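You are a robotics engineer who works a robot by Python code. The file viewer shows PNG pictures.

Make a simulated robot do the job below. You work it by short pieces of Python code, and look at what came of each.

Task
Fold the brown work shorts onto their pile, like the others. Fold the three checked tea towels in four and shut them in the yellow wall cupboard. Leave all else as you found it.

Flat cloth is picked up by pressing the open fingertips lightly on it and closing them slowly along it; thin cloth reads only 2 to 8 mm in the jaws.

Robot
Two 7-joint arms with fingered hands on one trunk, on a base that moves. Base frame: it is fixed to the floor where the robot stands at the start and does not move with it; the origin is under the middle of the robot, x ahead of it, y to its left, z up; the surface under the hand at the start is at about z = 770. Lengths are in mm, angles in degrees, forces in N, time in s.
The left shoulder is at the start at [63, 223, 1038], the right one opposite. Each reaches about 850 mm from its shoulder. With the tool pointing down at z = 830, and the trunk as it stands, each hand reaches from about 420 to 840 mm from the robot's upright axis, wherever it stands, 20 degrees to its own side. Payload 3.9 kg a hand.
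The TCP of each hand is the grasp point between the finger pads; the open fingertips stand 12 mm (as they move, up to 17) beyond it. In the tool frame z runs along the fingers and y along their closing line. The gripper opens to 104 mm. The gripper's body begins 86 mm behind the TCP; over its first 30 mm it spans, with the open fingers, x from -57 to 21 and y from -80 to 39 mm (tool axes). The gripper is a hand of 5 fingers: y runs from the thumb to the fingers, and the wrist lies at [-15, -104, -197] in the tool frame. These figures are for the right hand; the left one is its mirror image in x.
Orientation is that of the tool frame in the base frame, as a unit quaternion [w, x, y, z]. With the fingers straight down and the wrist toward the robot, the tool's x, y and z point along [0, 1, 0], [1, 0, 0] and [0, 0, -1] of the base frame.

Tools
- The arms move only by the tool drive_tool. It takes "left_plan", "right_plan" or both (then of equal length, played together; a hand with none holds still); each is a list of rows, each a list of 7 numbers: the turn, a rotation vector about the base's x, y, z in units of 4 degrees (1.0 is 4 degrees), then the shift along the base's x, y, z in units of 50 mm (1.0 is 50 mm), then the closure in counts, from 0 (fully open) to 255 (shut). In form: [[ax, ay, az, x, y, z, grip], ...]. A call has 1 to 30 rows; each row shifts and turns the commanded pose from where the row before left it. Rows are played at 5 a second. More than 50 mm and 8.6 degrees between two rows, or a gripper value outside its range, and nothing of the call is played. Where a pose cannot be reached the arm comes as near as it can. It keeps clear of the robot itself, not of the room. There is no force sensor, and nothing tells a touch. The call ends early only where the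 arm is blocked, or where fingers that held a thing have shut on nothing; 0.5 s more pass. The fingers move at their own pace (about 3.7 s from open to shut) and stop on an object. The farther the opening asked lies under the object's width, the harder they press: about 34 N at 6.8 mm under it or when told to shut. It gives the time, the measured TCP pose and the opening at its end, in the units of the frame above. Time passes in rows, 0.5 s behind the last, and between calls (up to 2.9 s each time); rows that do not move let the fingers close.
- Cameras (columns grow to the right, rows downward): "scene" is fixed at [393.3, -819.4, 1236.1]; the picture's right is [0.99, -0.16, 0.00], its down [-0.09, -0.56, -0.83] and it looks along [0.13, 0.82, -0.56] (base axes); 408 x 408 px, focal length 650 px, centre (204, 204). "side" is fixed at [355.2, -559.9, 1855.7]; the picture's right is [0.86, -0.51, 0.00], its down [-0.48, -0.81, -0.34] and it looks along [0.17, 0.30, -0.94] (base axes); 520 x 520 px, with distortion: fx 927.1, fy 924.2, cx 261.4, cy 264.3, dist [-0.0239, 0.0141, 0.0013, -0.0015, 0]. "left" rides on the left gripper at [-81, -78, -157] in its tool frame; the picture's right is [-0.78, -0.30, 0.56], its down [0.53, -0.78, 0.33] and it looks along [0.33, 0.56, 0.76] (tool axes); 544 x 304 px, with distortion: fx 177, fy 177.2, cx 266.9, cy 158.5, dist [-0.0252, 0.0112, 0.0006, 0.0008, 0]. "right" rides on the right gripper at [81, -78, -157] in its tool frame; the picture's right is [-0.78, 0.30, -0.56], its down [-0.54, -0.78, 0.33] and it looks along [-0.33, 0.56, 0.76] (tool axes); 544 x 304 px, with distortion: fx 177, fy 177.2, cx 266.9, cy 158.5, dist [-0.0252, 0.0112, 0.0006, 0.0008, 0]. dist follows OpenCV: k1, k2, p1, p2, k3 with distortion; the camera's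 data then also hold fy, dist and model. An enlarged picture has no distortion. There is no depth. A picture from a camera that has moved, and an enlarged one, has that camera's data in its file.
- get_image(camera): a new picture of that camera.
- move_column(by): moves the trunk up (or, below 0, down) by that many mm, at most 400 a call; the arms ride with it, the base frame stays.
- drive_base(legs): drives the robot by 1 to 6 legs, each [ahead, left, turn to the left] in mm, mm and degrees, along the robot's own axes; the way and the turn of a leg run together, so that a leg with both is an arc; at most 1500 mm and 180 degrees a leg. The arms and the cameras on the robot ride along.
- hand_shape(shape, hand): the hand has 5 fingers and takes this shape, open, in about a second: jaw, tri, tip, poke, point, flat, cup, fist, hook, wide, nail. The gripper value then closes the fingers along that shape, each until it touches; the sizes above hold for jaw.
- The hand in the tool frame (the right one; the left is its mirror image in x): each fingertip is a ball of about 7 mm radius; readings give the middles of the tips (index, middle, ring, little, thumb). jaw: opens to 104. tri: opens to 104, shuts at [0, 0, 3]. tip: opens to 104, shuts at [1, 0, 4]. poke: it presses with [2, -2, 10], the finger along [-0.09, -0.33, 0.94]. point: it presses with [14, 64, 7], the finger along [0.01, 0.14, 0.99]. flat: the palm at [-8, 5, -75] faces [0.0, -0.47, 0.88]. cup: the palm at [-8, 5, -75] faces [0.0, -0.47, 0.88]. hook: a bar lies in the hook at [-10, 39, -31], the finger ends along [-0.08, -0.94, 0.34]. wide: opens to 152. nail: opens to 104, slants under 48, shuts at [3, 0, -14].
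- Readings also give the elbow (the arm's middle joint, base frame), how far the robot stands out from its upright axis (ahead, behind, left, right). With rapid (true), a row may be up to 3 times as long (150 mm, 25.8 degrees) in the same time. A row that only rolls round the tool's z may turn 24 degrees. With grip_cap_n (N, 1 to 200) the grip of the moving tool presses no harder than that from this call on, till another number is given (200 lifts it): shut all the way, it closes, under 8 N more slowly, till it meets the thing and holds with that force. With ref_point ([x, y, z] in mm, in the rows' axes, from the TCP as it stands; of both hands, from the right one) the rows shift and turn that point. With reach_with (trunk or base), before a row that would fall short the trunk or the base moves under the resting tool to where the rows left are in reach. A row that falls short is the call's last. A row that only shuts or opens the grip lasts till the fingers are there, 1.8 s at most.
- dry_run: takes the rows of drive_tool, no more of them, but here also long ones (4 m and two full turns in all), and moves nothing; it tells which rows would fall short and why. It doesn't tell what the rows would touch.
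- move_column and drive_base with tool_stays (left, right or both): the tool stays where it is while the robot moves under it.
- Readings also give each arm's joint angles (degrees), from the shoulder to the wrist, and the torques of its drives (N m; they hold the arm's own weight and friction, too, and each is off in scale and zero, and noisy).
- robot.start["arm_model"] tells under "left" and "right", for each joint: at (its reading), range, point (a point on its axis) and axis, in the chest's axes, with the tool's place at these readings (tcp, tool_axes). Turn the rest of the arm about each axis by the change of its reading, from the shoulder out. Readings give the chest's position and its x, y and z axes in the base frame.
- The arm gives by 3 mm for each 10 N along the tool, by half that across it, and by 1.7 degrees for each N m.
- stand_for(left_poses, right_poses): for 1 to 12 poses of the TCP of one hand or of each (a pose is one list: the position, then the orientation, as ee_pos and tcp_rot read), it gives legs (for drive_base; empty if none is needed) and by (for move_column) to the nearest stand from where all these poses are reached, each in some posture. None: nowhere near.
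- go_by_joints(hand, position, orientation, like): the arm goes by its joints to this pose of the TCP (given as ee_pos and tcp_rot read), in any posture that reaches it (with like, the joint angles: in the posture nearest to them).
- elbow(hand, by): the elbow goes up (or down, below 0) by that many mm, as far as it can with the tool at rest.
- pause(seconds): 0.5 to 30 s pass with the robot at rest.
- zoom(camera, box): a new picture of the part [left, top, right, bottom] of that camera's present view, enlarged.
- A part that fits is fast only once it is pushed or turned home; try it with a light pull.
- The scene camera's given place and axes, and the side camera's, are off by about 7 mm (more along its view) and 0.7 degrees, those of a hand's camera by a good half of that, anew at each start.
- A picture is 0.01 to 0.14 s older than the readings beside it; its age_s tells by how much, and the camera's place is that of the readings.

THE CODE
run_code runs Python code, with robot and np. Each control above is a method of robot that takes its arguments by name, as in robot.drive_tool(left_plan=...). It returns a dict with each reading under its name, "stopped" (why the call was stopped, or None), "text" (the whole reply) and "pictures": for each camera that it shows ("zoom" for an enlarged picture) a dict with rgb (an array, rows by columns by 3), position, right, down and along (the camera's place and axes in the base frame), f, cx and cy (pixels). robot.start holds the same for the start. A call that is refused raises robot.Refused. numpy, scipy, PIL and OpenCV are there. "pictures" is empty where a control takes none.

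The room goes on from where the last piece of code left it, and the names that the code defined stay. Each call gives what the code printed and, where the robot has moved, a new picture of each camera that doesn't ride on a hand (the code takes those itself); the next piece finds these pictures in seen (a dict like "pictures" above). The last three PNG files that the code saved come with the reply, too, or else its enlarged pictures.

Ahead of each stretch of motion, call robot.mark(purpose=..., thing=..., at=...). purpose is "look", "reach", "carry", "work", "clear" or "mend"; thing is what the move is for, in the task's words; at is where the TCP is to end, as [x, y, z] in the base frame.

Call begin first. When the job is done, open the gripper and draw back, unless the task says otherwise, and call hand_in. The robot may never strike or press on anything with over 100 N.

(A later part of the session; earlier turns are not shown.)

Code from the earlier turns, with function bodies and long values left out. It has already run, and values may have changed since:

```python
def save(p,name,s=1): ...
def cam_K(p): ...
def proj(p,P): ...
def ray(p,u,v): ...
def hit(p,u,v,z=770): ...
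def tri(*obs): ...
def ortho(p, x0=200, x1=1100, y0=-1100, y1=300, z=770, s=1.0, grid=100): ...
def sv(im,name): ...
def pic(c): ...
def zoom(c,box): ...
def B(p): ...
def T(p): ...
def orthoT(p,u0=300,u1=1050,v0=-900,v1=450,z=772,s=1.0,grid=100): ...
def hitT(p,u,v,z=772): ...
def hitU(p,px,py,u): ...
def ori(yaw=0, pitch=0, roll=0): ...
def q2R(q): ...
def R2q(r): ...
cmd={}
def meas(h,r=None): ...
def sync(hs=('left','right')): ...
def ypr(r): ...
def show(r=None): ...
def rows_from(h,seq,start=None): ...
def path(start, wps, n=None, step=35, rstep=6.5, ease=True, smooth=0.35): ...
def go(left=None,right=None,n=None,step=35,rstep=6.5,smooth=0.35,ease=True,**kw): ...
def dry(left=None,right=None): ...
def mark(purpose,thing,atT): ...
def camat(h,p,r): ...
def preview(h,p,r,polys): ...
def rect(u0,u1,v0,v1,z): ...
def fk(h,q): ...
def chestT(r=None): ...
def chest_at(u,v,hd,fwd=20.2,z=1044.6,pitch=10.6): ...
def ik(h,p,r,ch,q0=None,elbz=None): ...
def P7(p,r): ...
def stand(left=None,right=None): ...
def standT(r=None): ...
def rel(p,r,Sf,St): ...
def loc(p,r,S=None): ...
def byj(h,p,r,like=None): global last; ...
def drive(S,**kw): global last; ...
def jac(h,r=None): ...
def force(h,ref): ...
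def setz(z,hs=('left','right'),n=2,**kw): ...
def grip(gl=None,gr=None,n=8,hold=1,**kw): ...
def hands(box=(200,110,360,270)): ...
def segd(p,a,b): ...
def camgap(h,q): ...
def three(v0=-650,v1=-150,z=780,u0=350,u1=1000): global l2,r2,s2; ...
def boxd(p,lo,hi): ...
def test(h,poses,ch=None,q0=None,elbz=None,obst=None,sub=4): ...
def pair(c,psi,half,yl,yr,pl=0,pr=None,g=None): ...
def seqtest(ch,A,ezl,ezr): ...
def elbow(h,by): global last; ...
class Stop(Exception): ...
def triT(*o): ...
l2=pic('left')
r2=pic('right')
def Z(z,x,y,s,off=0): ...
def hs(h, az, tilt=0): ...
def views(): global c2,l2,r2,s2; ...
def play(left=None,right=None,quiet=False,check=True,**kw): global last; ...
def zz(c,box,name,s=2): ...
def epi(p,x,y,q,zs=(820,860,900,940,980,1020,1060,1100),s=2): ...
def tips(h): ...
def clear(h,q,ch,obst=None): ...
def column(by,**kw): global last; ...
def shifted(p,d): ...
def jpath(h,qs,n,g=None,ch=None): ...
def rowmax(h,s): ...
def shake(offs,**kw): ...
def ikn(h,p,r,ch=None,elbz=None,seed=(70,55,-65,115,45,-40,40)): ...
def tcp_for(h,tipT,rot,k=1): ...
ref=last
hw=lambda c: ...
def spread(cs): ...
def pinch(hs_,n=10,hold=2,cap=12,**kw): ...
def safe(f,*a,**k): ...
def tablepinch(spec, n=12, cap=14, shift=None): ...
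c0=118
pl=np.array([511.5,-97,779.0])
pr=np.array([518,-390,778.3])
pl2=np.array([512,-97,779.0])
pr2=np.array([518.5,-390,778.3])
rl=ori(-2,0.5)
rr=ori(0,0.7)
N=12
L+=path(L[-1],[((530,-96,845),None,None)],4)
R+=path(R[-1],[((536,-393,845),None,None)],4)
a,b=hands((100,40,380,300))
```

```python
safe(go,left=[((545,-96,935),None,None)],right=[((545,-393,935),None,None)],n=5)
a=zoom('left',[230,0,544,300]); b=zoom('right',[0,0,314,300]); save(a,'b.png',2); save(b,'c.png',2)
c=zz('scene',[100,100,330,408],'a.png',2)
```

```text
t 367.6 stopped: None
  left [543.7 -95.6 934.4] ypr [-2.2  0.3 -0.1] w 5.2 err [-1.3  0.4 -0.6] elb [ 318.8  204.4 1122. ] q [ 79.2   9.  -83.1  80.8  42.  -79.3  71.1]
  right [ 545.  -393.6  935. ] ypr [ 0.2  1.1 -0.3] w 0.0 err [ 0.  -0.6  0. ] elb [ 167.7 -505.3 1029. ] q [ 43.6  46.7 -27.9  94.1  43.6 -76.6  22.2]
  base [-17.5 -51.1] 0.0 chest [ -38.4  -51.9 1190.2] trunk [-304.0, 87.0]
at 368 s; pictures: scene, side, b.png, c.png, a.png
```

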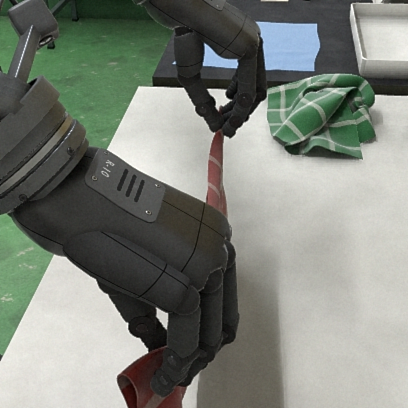

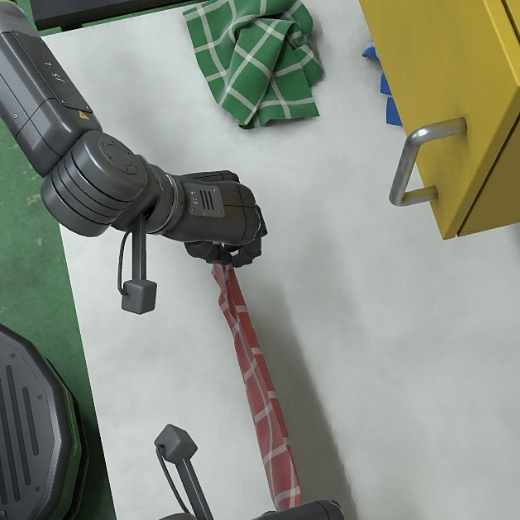

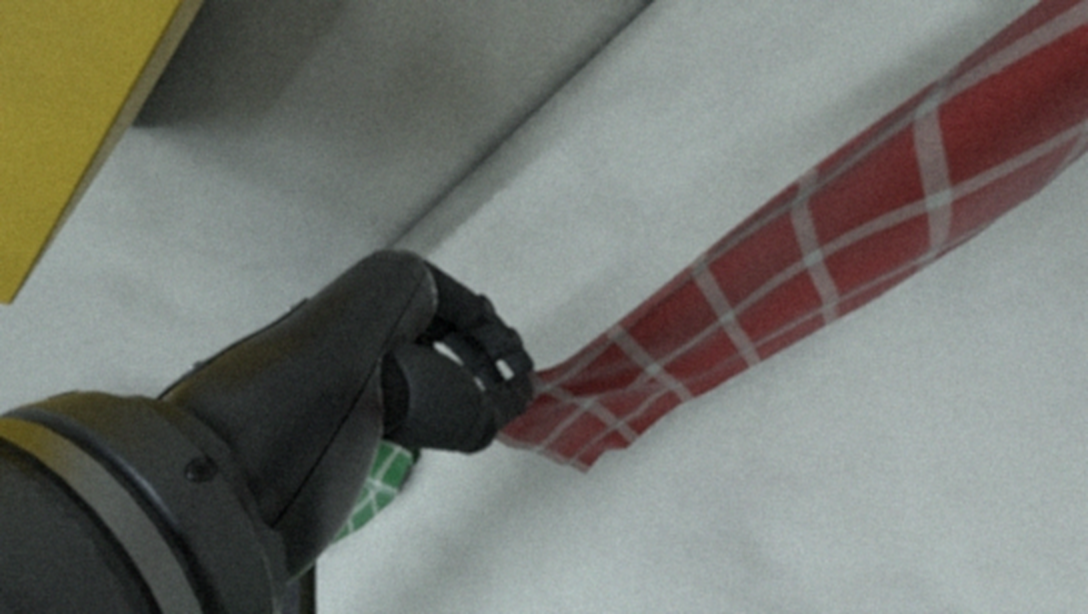

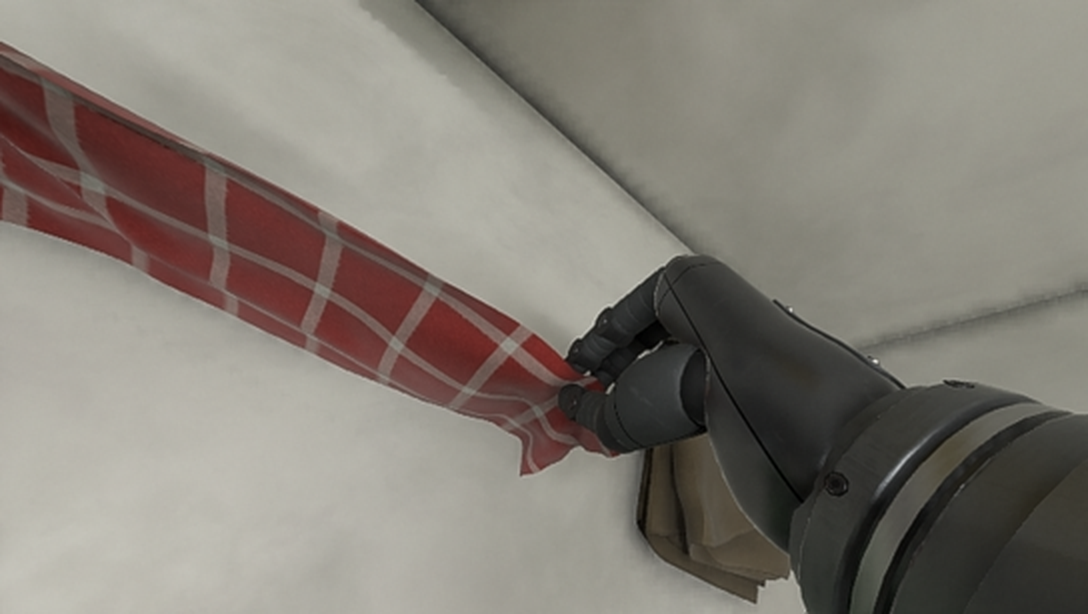

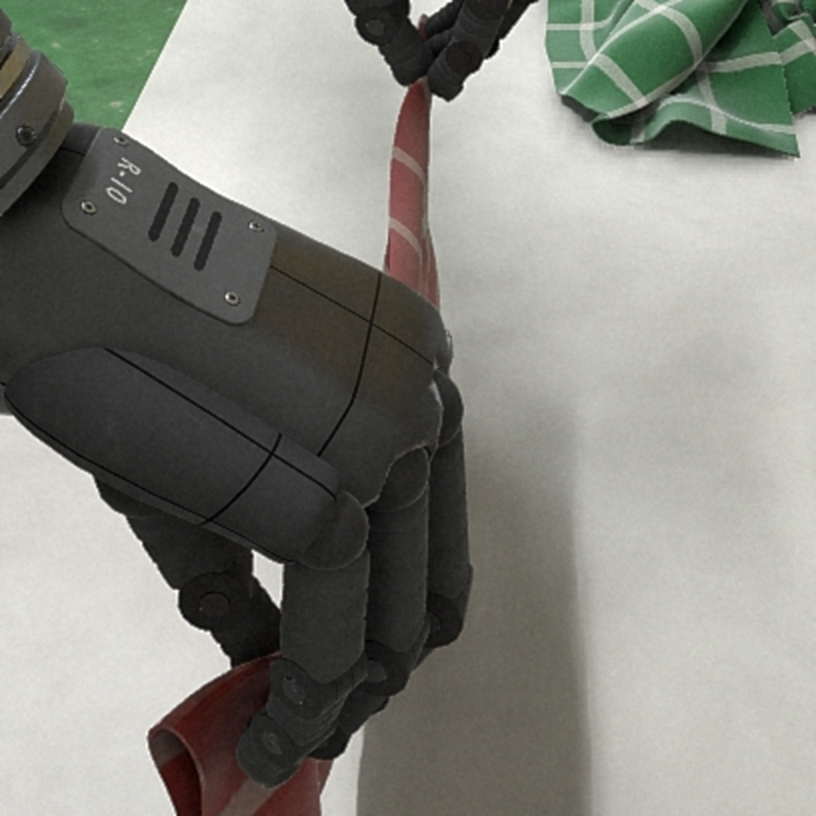

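```python
Lw=[((490,-140,940),ori(-6,3),None),((430,-180,932),ori(-10,5),None)]
Rw=[((490,-437,940),ori(8,3),None),((430,-477,932),ori(16,5),None)]
Lw2=[((452,-176,908),ori(-10,4),None),((487,-165,876),ori(-10,3),None),((527,-155,833),ori(-10,2),None),((566,-150,795),ori(-10,0),None)]
Rw2=[((452,-473,908),ori(16,4),None),((487,-462,876),ori(16,3),None),((527,-452,833),ori(14,2),None),((566,-447,795),ori(12,0),None)]
test('left',Lw+Lw2); test('right',Rw+Rw2)
mark('carry','red tea towel',(566,-447,795))
safe(go,left=Lw,right=Rw,n=7)
a=zoom('left',[230,0,544,300]); b=zoom('right',[0,0,314,300]); sv(np.hstack([a['rgb'],b['rgb']]),'a.png')
safe(go,left=Lw2,right=Rw2,n=10)
a=pic('left'); b=pic('right'); save(b,'b.png',2)
s=zoom('side',[120,260,380,520])
sv(np.hstack([orthoT(p,380,640,-540,-80,775,s=1,grid=50) for p in (s,a,b)]),'c.png')
```

```text
l [ 490. -140.  940.] e 0.0 q [ 79.   5. -85.  89.  38. -84.  78.] elb [ 321.  184. 1118.] cam 107 cup/table [135 209]
   l [ 430. -180.  932.] e 0.0 q [ 77.   1. -88.  96.  34. -89.  84.] elb [ 318.  159. 1107.] cam 107 cup/table [182 203]
   l [ 452. -176.  908.] e 0.0 q [ 76.   1. -89.  91.  33. -84.  81.] elb [ 316.  161. 1098.] cam 107 cup/table [214 180]
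   l [ 487. -165.  876.] e 0.0 q [ 74.   2. -90.  83.  33. -76.  77.] elb [ 313.  165. 1088.] cam 107 cup/table [195 148]
   l [ 527. -155.  833.] e 0.0 q [ 71.   1. -91.  71.  34. -66.  72.] elb [ 307.  156. 1074.] cam 107 cup/table [188 105]
   l [ 566. -150.  795.] e 0.0 q [ 69.  -5. -91.  53.  38. -56.  63.] elb [ 300.  126. 1064.] cam 107 cup/table [188  68]
   r [ 490. -437.  940.] e 0.0 q [ 31.  60. -19. 102.  57. -68.  13.] elb [  99. -553. 1050.] cam 107 cup/table [263 147]
   r [ 430. -477.  932.] e 0.0 q [  2.  74.  -0. 106.  75. -53.  -1.] elb [  22. -587. 1098.] cam 107 cup/table [333 172]
   r [ 452. -473.  908.] e 0.0 q [ 13.  67.  -9. 101.  70. -56.  -3.] elb [  46. -573. 1066.] cam 107 cup/table [374 159]
   r [ 487. -462.  876.] e 0.0 q [ 23.  58. -17.  93.  65. -59.  -6.] elb [  83. -549. 1033.] cam 107 cup/table [354 148]
   r [ 527. -452.  833.] e 0.0 q [ 30.  50. -22.  82.  58. -57.  -8.] elb [ 121. -517. 1007.] cam 107 cup/table [337 105]
   r [ 566. -447.  795.] e 0.0 q [ 38.  41. -26.  67.  55. -55. -11.] elb [ 164. -482.  997.] cam 107 cup/table [317  68]
t 371.2 stopped: None
  left [ 429.7 -179.9  931.6] ypr [-9.8  4.6  0.1] w 5.0 err [-0.3  0.1 -0.4] elb [ 316.7  161.2 1107. ] q [ 77.1   1.3 -87.7  96.5  34.3 -89.   83.6]
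  right [ 429.6 -477.4  932.1] ypr [16.   5.2  0. ] w 0.0 err [-0.4 -0.4  0.1] elb [  21.4 -593.3 1121. ] q [  2.9  78.3  -4.1 106.7  76.7 -48.6   1.7]
  base [-17.5 -51.1] 0.0 chest [ -39.5  -53.  1189.5] trunk [-304.0, 87.0]
t 374.2 stopped: None
  left [ 565.6 -150.5  794.2] ypr [-10.1   0.1  -0.2] w 5.0 err [-0.4 -0.5 -0.8] elb [ 299.5  130.2 1064. ] q [ 69.   -4.  -90.5  53.7  37.4 -56.3  63.5]
  right [ 565.8 -447.3  794.4] ypr [12.2  0.1 -0.2] w 0.0 err [-0.2 -0.3 -0.6] elb [ 161.5 -487.3 1001. ] q [ 38.3  42.6 -28.7  67.8  55.4 -54.2  -9.9]
  base [-17.5 -51.1] 0.0 chest [ -38.3  -52.5 1190. ] trunk [-304.0, 87.0]
at 374 s; pictures: scene, side, a.png, b.png, c.png
```

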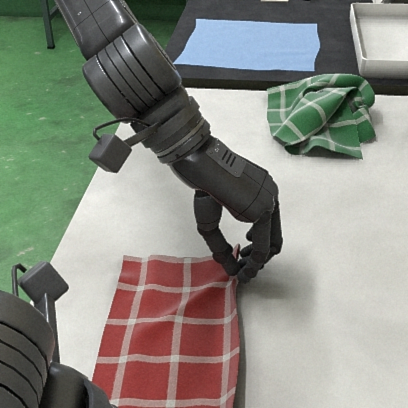

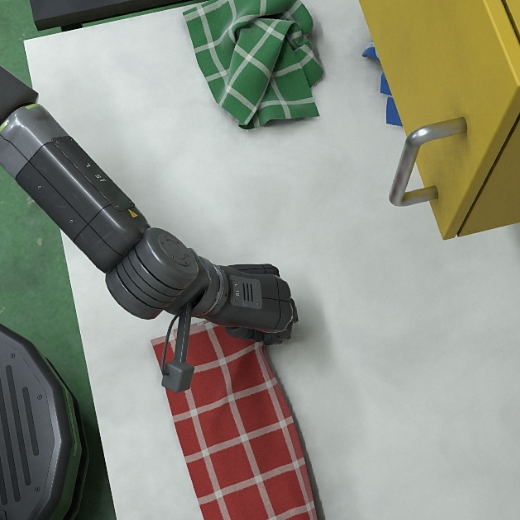

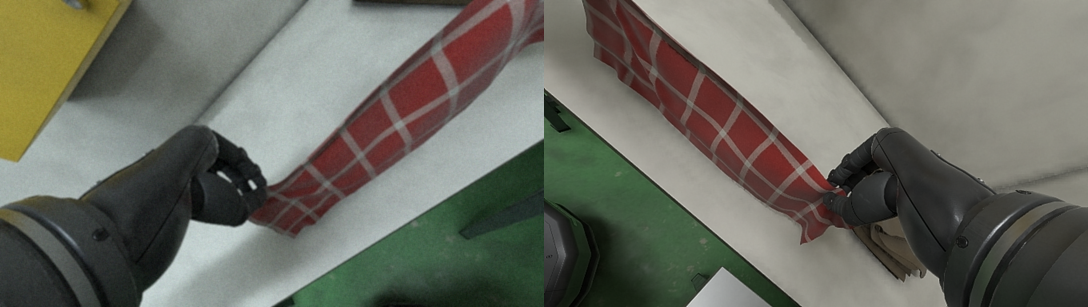

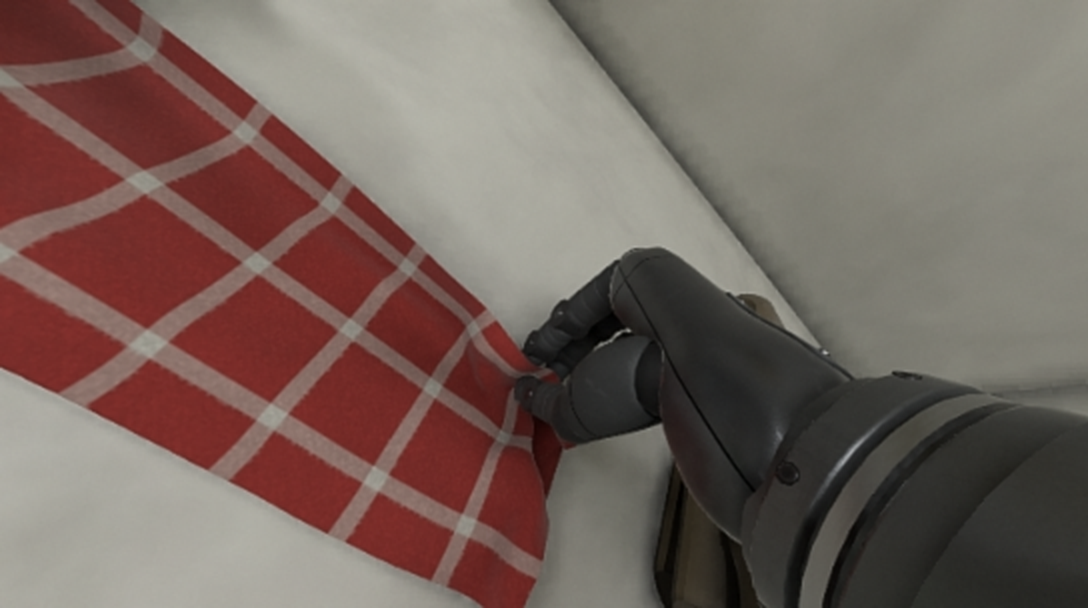

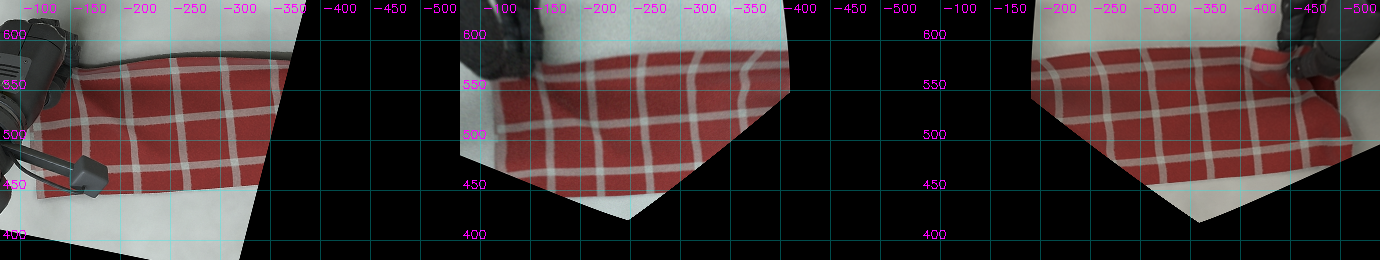

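```python
a,b=cmd['left'][0],cmd['right'][0]
mark('clear','red tea towel',(540,-450,880))
L=[(a+[2.5*i,0.5*i,0],cmd['left'][1],255-15*i) for i in range(1,7)]; R=[(b+[2.5*i,-2*i,0],cmd['right'][1],255-15*i) for i in range(1,7)]
L+=path(L[-1],[(a+[22,4,35],None,150),((560,-90,880),ori(-15,3),130)],7)
R+=path(R[-1],[(b+[22,-16,35],None,150),((540,-450,880),ori(10,3),130)],7)
play(left=L,right=R)
a=pic('left'); b=pic('right'); 
s=zoom('side',[120,260,380,520])
sv(np.hstack([orthoT(p,380,640,-540,-80,775,s=1,grid=50) for p in (s,a,b)]),'c.png')
zz('right',[140,130,320,300],'b.png',2); zz('scene',[80,220,280,408],'a.png',2)
```

```text
t 377.5 stopped: None
  left [558.9 -89.4 879. ] ypr [-14.8   2.9  -0.2] w 49.5 err [-1.1  0.6 -1. ] elb [ 311.1  224.1 1100. ] q [ 75.7  12.4 -87.9  78.3  40.7 -62.4  61.4]
  right [ 539.  -450.2  879.7] ypr [10.1  3.  -0.4] w 50.8 err [-1.  -0.2 -0.3] elb [ 130.5 -524.4 1024. ] q [ 35.2  51.6 -24.   85.6  55.6 -61.3   1.3]
  base [-17.5 -51.1] 0.0 chest [ -38.9  -51.7 1189.6] trunk [-304.0, 87.0]
at 378 s; pictures: scene, side, c.png, b.png, a.png
```

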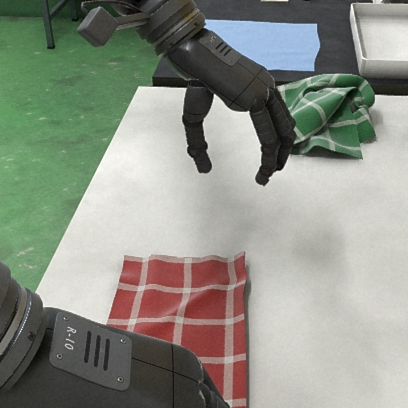

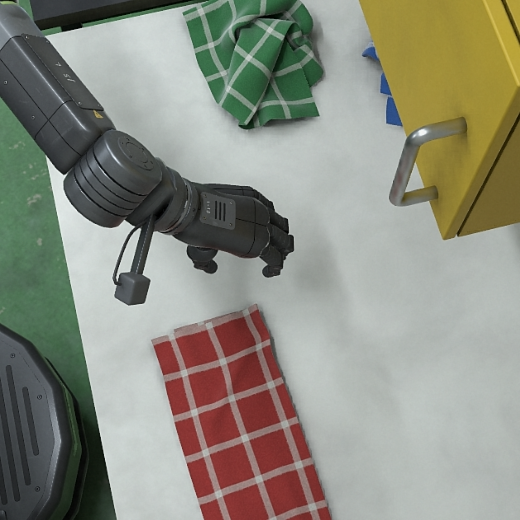

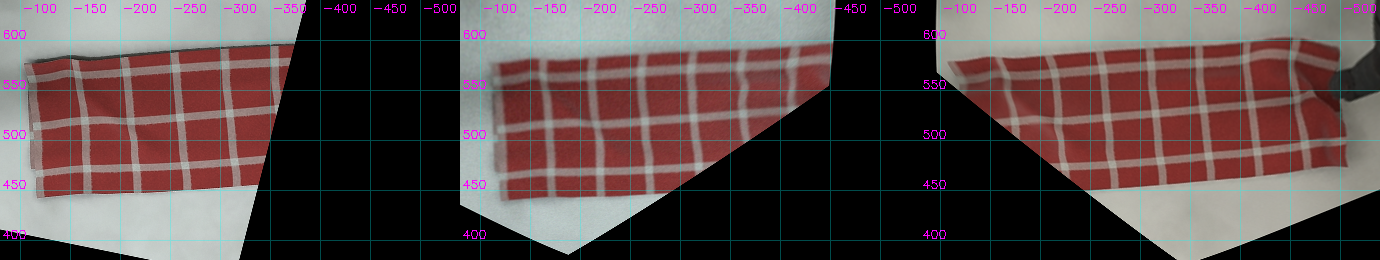

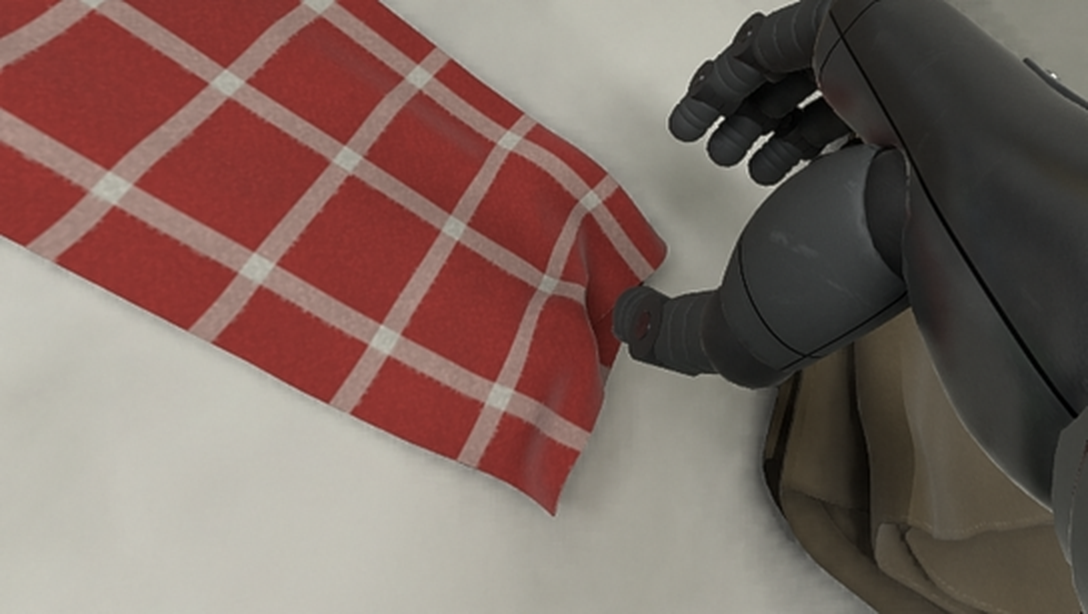

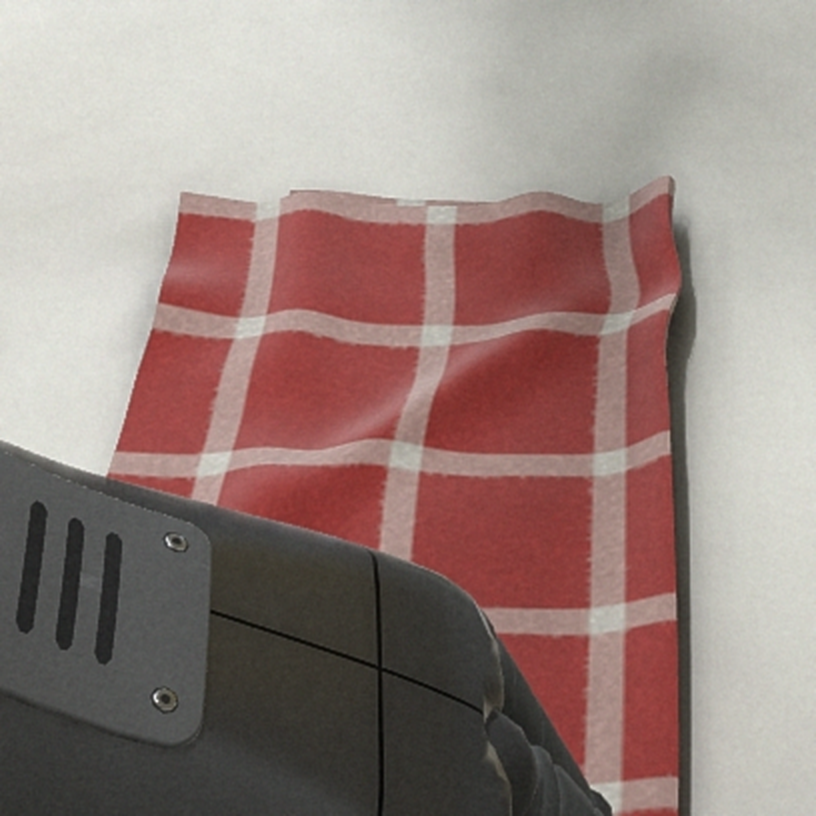

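```python
zl=zoom('left',[250,130,420,300]); zr=zoom('right',[140,130,320,300]); zs=zoom('side',[130,280,300,450])
print('left corner side',hitT(pic('side'),152,340,773))
for x,y in ((555,515),(470,463),(342,408),(200,335),(40,252)): print(np.round(hitT(zr,x/2,y/2,773),1))
sv(np.hstack([orthoT(zs,420,620,-260,-80,774,s=3,grid=20),orthoT(zr,420,620,-530,-350,774,s=3,grid=20)]),'c.png')
test('left',[((457,-162,810),ori(-86,1)),((457,-162,780),ori(-86,1)),((595,-162,885),ori(-86,1)),((487,-162,790),ori(-86,1))])
test('right',[((500,-450,850),ori(-40,1)),((486,-457,810),ori(-80,1)),((486,-457,780),ori(-80,1)),((620,-457,885),ori(-80,1)),((516,-457,790),ori(-80,1))])
```

```text
left corner side [ 443.4 -116.7  773. ]
[ 474.  -509.4  773. ]
[ 472.6 -469.6  773. ]
[ 465.2 -420.6  773. ]
[ 460.6 -371.   773. ]
[ 456.4 -322.4  773. ]
   l [ 457. -162.  810.] e 0.0 q [ 67.   7. -85.  67.  88. -49. -35.] elb [ 299.  196. 1056.] cam 107 cup/table [167  83]
   l [ 457. -162.  780.] e 0.0 q [ 65.   6. -86.  63.  88. -47. -39.] elb [ 293.  188. 1041.] cam 107 cup/table [204  53]
   l [ 595. -162.  885.] e 13.6 q [ 80. -17. -68.   7. 100. -63. -73.] elb [ 302.   59. 1132.] cam 89 cup/table [87 79]
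   l [ 487. -162.  790.] e 0.8 q [ 64.   2. -79.  53.  89. -52. -46.] elb [ 292.  166. 1040.] cam 88 cup/table [94 63]
   r [ 500. -450.  850.] e 0.0 q [ 28.  42. -22.  97.  16. -86.  58.] elb [ 128. -486.  975.] cam 107 cup/table [253  90]
   r [ 486. -457.  810.] e 0.0 q [  32.   29.  -22.   84.   -2. -105.   87.] elb [ 164. -426.  950.] cam 107 cup/table [245  68]
   r [ 486. -457.  780.] e 0.0 q [  31.   28.  -23.   81.   -3. -100.   88.] elb [ 159. -421.  943.] cam 107 cup/table [257  53]
   r [ 620. -457.  885.] e 0.0 q [ 63.  18. -27.  42.  -5. -93.  80.] elb [ 285. -364. 1053.] cam 107 cup/table [162  79]
   r [ 516. -457.  790.] e 0.0 q [ 37.  26. -24.  73.  -4. -99.  87.] elb [ 186. -409.  956.] cam 107 cup/table [177  63]
at 378 s; pictures: c.png
```

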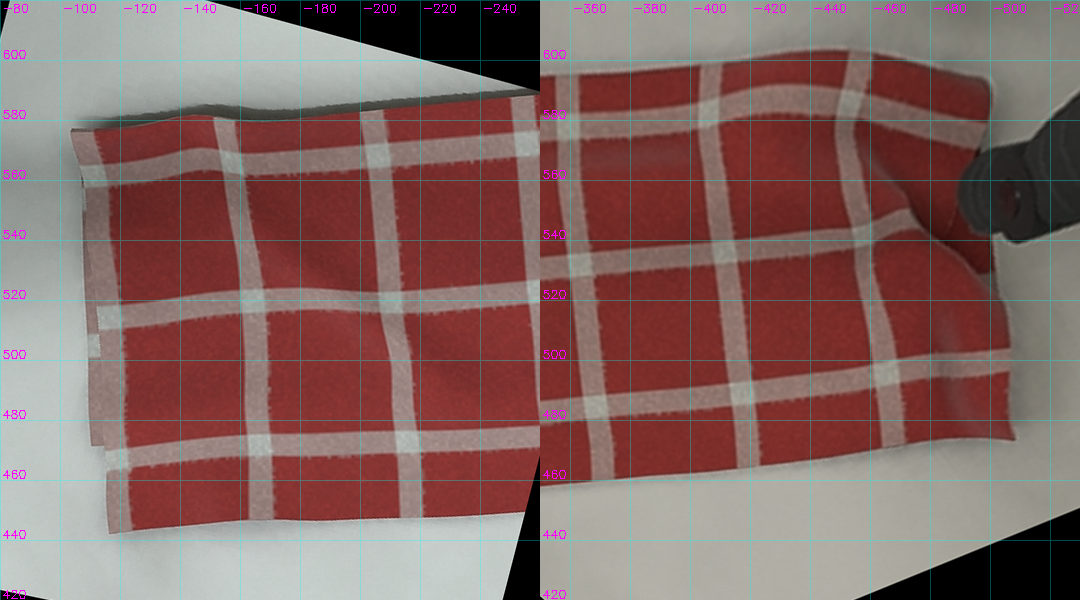

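```python
rl=ori(-87,1); rr=ori(-83,1); c0=105
pl=np.array([458,-164,779.0]); pr=np.array([486,-452,778.5])
mark('mend','red tea towel',pr)
go(left=[(pl+[15,10,45],ori(-75,1),c0),(pl+[0,0,22],rl,c0),(pl,rl,c0)],right=[(pr+[10,0,45],ori(-70,1),c0),(pr+[0,0,22],rr,c0),(pr,rr,c0)],n=17,smooth=0.15)
print(force('left',ref)[:3],force('right',ref)[:3]); print(tips('left'),tips('right'))
a,b=hands((150,70,360,280))
c=zz('scene',[60,200,300,408],'a.png',2)
```

```text
t 381.4 stopped: None
  left [ 457.7 -164.3  782.9] ypr [-86.9   0.8  -0.1] w 60.8 err [-0.3 -0.3  3.9] elb [ 297.4  184.7 1052. ] q [ 67.1   5.5 -89.1  61.8  93.  -45.7 -40.6]
  right [ 485.6 -452.6  783. ] ypr [-83.2   0.7   0.3] w 60.0 err [-0.4 -0.6  4.5] elb [ 163.8 -415.9  943. ] q [  31.9   27.2  -22.6   80.    -4.  -102.9   90.5]
  base [-17.5 -51.1] 0.0 chest [ -40.5  -50.7 1189.1] trunk [-304.0, 87.0]
[-4.6  6.5  6.8] [ 2.5 -1.3  3.5]
[[ 453.2 -201.6  779.4]
 [ 471.8 -200.7  779.8]
 [ 486.2 -200.7  783.3]
 [ 502.1 -202.1  795.3]
 [ 456.2 -126.5  779.4]] [[ 495.4 -488.5  779.8]
 [ 479.1 -490.9  779.1]
 [ 462.1 -493.6  783.5]
 [ 447.8 -497.3  795.1]
 [ 481.  -413.4  779.6]]
at 381 s; pictures: scene, side, h.png, a.png
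```

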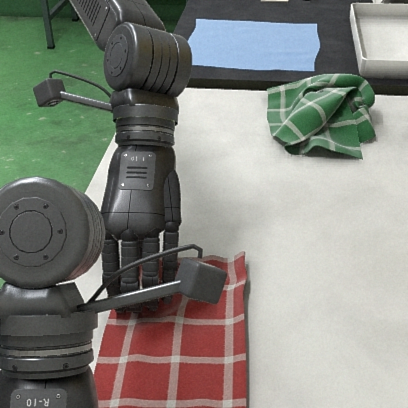

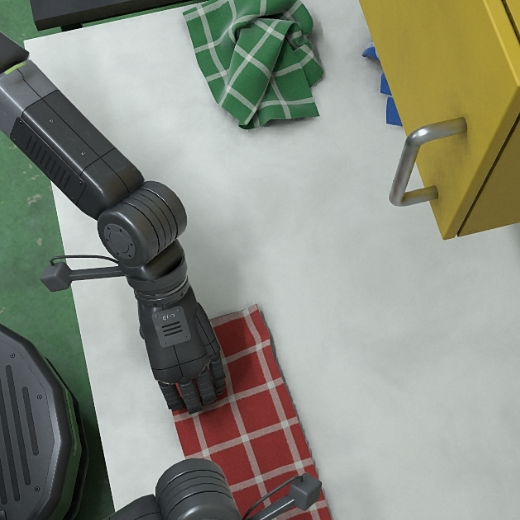

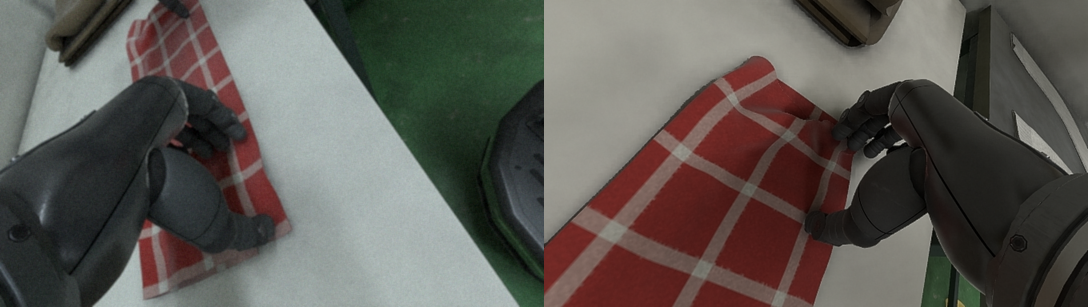

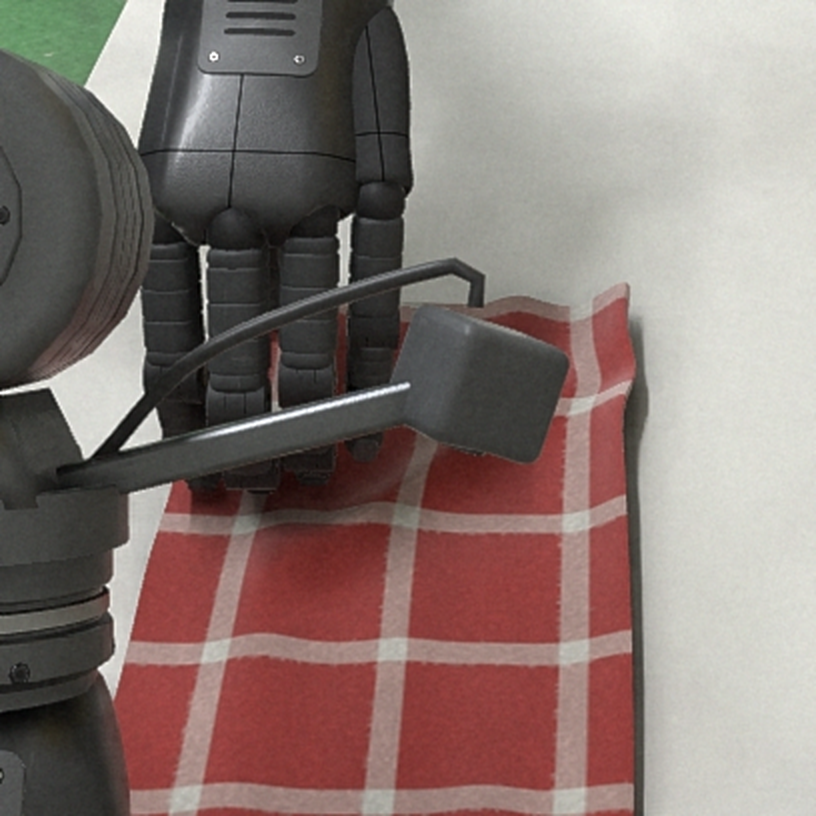

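```python
ok=tablepinch({'left':(pl,rl,c0),'right':(pr,rr,c0)},n=13,cap=14,shift={'left':(3,-42,0),'right':(-1,13,0)})
if ok:
    a,b=cmd['left'][0],cmd['right'][0]
    safe(go,left=[(a+[12,0,42],None,255)],right=[(b+[12,0,42],None,255)],n=5)
a,b=hands((120,40,380,290))
c=zz('scene',[60,200,300,408],'a.png',2)
```

```text
t 385.2 stopped: None
  left [ 460.1 -207.   782.7] ypr [-87.    0.8  -0.3] w 11.2 err [-0.9 -1.  -0.3] elb [ 295.6  140.5 1052. ] q [ 66.6  -2.2 -88.   53.4  92.7 -46.3 -41.6]
  right [ 484.5 -439.5  783.4] ypr [-83.2   1.2  -0. ] w 8.5 err [-0.5 -0.5  0.9] elb [ 165.8 -412.2  942. ] q [  32.1   26.6  -24.4   81.1   -4.2 -104.6   92.1]
  base [-17.5 -51.1] 0.0 chest [ -39.   -51.8 1189.8] trunk [-304.0, 87.0]
t 386.8 stopped: None
  left [ 472.6 -206.   824.5] ypr [-87.    0.8  -0.3] w 7.8 err [-0.4 -0.  -0.5] elb [ 306.6  145.7 1076. ] q [ 71.3  -1.4 -87.5  55.4  94.8 -49.2 -39.5]
  right [ 497.2 -439.1  824.2] ypr [-83.   1.  -0.] w 8.5 err [ 0.2 -0.1 -0.3] elb [ 182.6 -412.6  955. ] q [  36.2   26.7  -23.8   82.5   -3.7 -109.1   88.8]
  base [-17.5 -51.1] 0.0 chest [ -38.2  -51.8 1189.7] trunk [-304.0, 87.0]
at 387 s; pictures: scene, side, h.png, a.png
```

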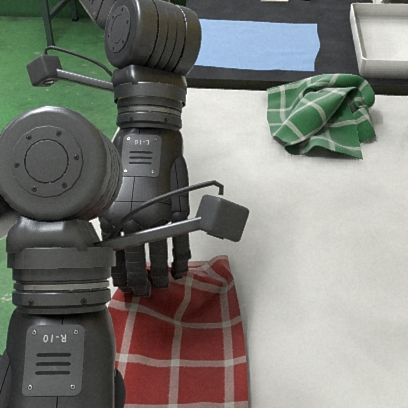

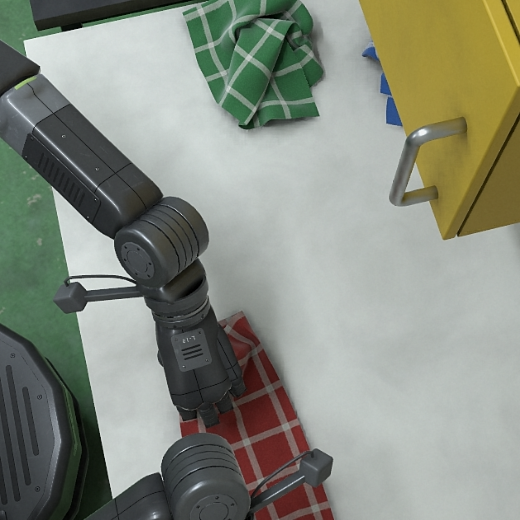

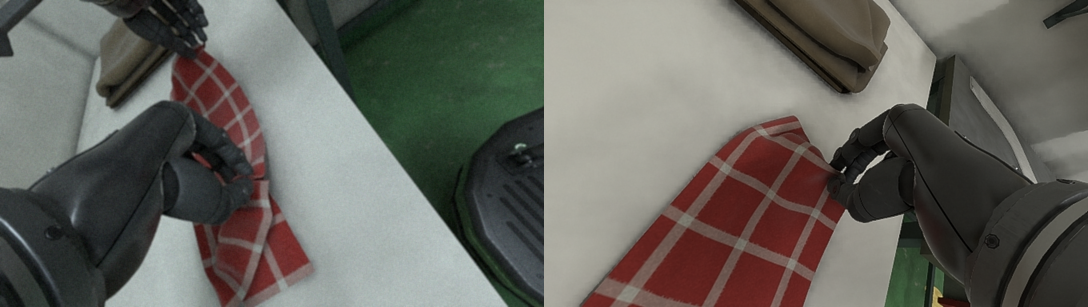

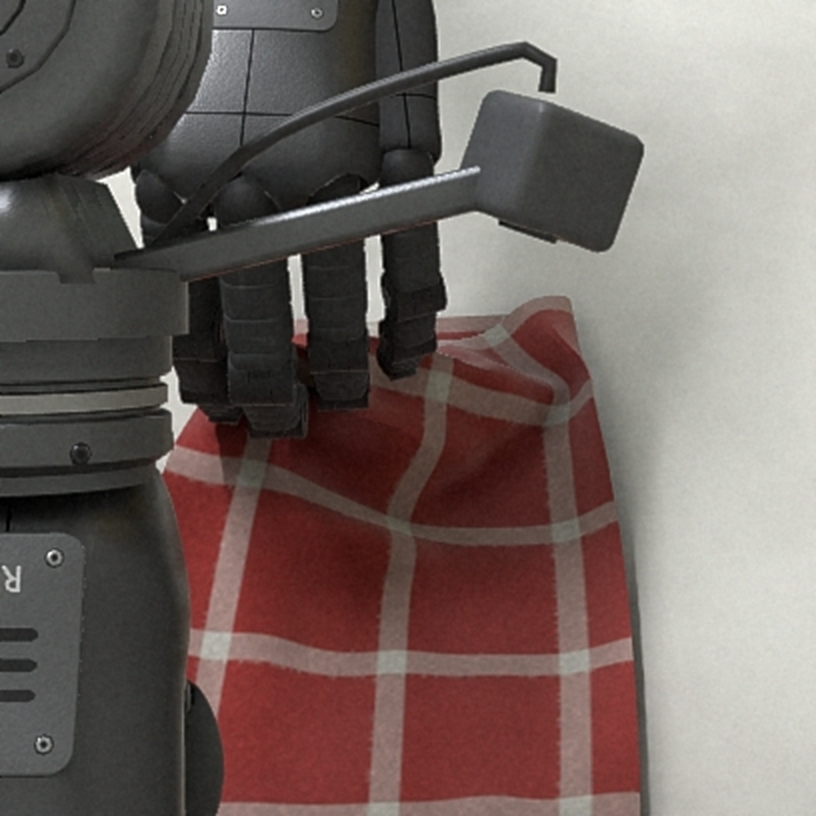

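```python
Lw=[((520,-198,872),ori(-72,10),255),((570,-192,905),ori(-60,18),255),((604,-190,882),ori(-52,22),255)]
Rw=[((542,-431,872),ori(-70,10),255),((592,-425,905),ori(-60,15),255),((624,-423,882),ori(-55,15),255)]
test('left',Lw); test('right',Rw)
safe(go,left=Lw,right=Rw,n=10)
views()
s=zoom('side',[120,260,380,520])
sv(np.hstack([orthoT(p,400,660,-540,-80,774,s=1,grid=50) for p in (s,l2,r2)]),'c.png')
```

```text
l [ 520. -198.  872.] e 0.0 q [ 73.   4. -86.  61.  90. -39. -24.] elb [ 313.  178. 1087.] cam 107 cup/table [155 110]
   l [ 570. -192.  905.] e 0.0 q [ 75.   6. -85.  61.  82. -30. -10.] elb [ 315.  189. 1094.] cam 107 cup/table [109 148]
   l [ 604. -190.  882.] e 0.0 q [ 72.   4. -86.  54.  73. -22.  -2.] elb [ 310.  174. 1079.] cam 107 cup/table [110 142]
   r [ 542. -431.  872.] e 0.0 q [  43.   28.  -31.   82.   -7. -104.   80.] elb [ 207. -415.  977.] cam 107 cup/table [173  82]
   r [ 592. -425.  905.] e 0.0 q [ 49.  27. -35.  77.  -8. -96.  74.] elb [ 229. -410.  998.] cam 107 cup/table [136 103]
   r [ 624. -423.  882.] e 0.0 q [ 51.  25. -36.  68.  -7. -86.  72.] elb [ 239. -399. 1002.] cam 107 cup/table [135 121]
t 389.9 stopped: None
  left [ 603.3 -190.7  881. ] ypr [-52.2  21.9  -0.1] w 7.8 err [-0.7 -0.7 -1. ] elb [ 309.1  176.7 1081. ] q [ 72.1   4.  -86.3  55.   73.9 -21.7  -1.5]
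  right [ 624.  -423.5  881.5] ypr [-54.9  15.4   0.2] w 8.5 err [ 0.  -0.5 -0.5] elb [ 236.2 -400.2 1002. ] q [ 50.2  25.  -36.4  69.   -7.4 -85.8  72.8]
  base [-17.5 -51.1] 0.0 chest [ -37.8  -51.6 1190.4] trunk [-304.0, 87.0]
at 390 s; pictures: scene, side, a.png, b.png, c.png
```

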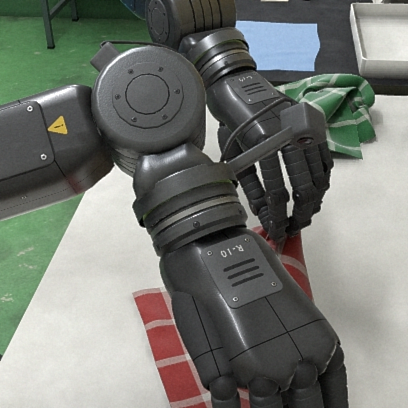

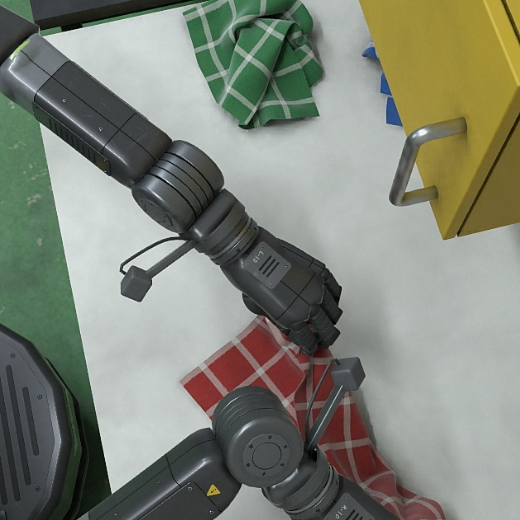

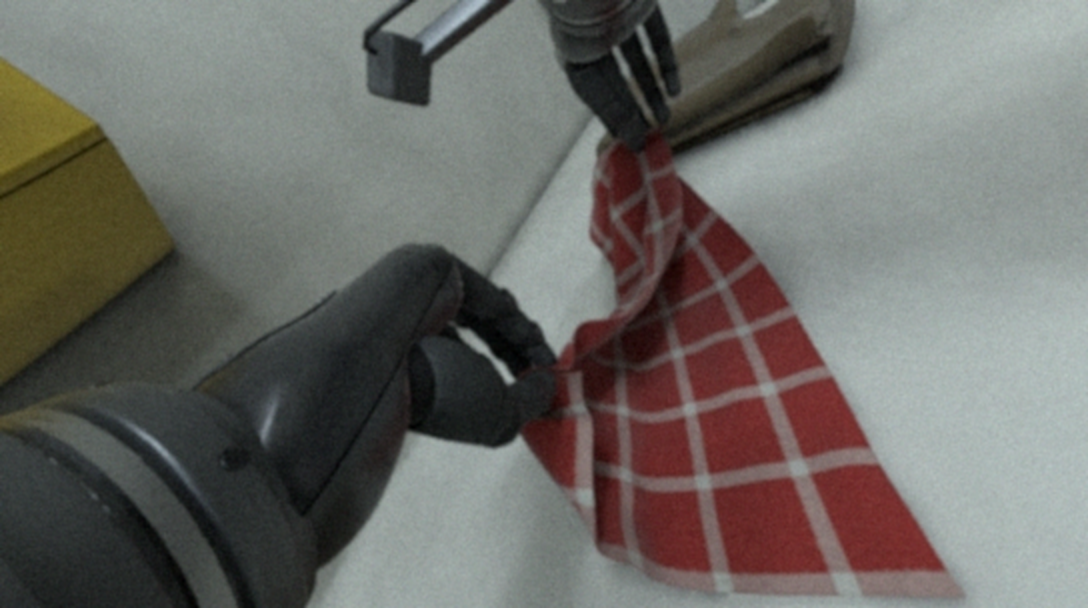

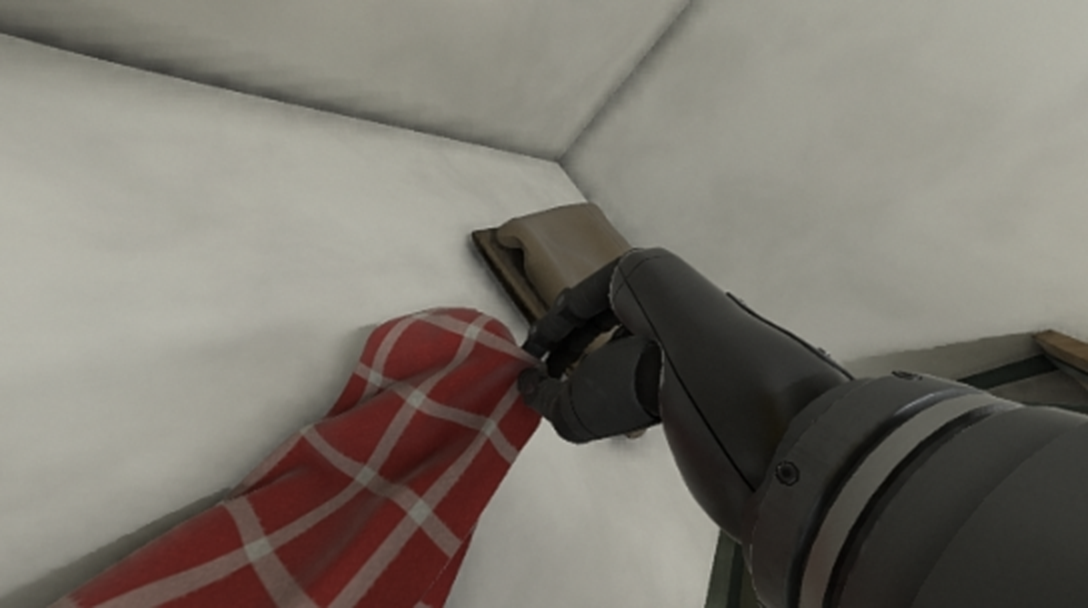

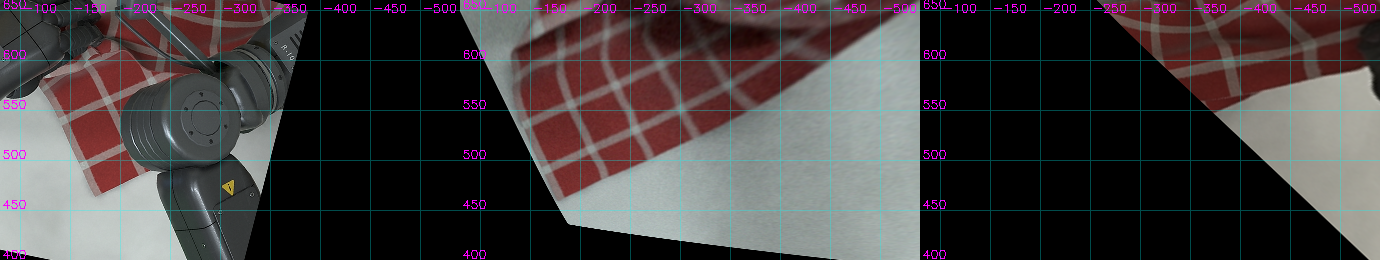

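```python
Lw=[((575,-215,885),ori(-58,18),255),((530,-238,858),ori(-68,12),255),((503,-247,825),ori(-76,8),255)]
Rw=[((570,-448,868),ori(-62,14),255),((510,-472,830),ori(-70,10),255),((476,-482,797),ori(-78,6),255)]
test('left',Lw+[((476,-253,782),ori(-86,1))]); test('right',Rw)
safe(go,left=Lw,right=Rw,n=10)
views()
s=zoom('side',[120,260,380,520])
sv(np.hstack([orthoT(p,400,660,-600,-120,774,s=1,grid=50) for p in (s,l2,r2)]),'c.png')
```

```text
l [ 575. -215.  885.] e 0.0 q [ 73.   1. -86.  55.  80. -27.  -8.] elb [ 313.  160. 1087.] cam 107 cup/table [115 144]
   l [ 530. -238.  858.] e 0.0 q [ 72.  -3. -86.  53.  87. -35. -21.] elb [ 308.  137. 1079.] cam 107 cup/table [132 126]
   l [ 503. -247.  825.] e 0.0 q [ 69.  -7. -85.  47.  92. -40. -34.] elb [ 299.  115. 1065.] cam 107 cup/table [159  95]
   l [ 476. -253.  782.] e 0.0 q [ 66. -15. -85.  33.  95. -48. -50.] elb [ 283.   68. 1058.] cam 105 cup/table [170  55]
   r [ 570. -448.  868.] e 0.0 q [ 43.  30. -33.  79.  -7. -94.  77.] elb [ 206. -425.  983.] cam 107 cup/table [146 102]
   r [ 510. -472.  830.] e 0.0 q [ 34.  33. -29.  86.  -5. -98.  83.] elb [ 165. -445.  963.] cam 107 cup/table [194  79]
   r [ 476. -482.  797.] e 0.0 q [  29.   33.  -25.   86.   -4. -101.   88.] elb [ 145. -445.  951.] cam 107 cup/table [249  66]
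t 392.5 stopped: None
  left [ 501.7 -248.2  824.2] ypr [-75.9   8.   -0.1] w 7.8 err [-1.3 -1.2 -0.8] elb [ 298.2  117.3 1066. ] q [ 69.   -6.3 -85.8  47.9  92.2 -39.1 -33.5]
  right [ 475.6 -482.3  796.8] ypr [-78.    6.2   0.1] w 6.5 err [-0.4 -0.3 -0.2] elb [ 144.2 -445.5  950. ] q [  29.    33.2  -24.9   86.2   -4.  -101.2   88.5]
  base [-17.5 -51.1] 0.0 chest [ -38.7  -52.6 1189.9] trunk [-304.0, 87.0]
at 392 s; pictures: scene, side, a.png, b.png, c.png
```

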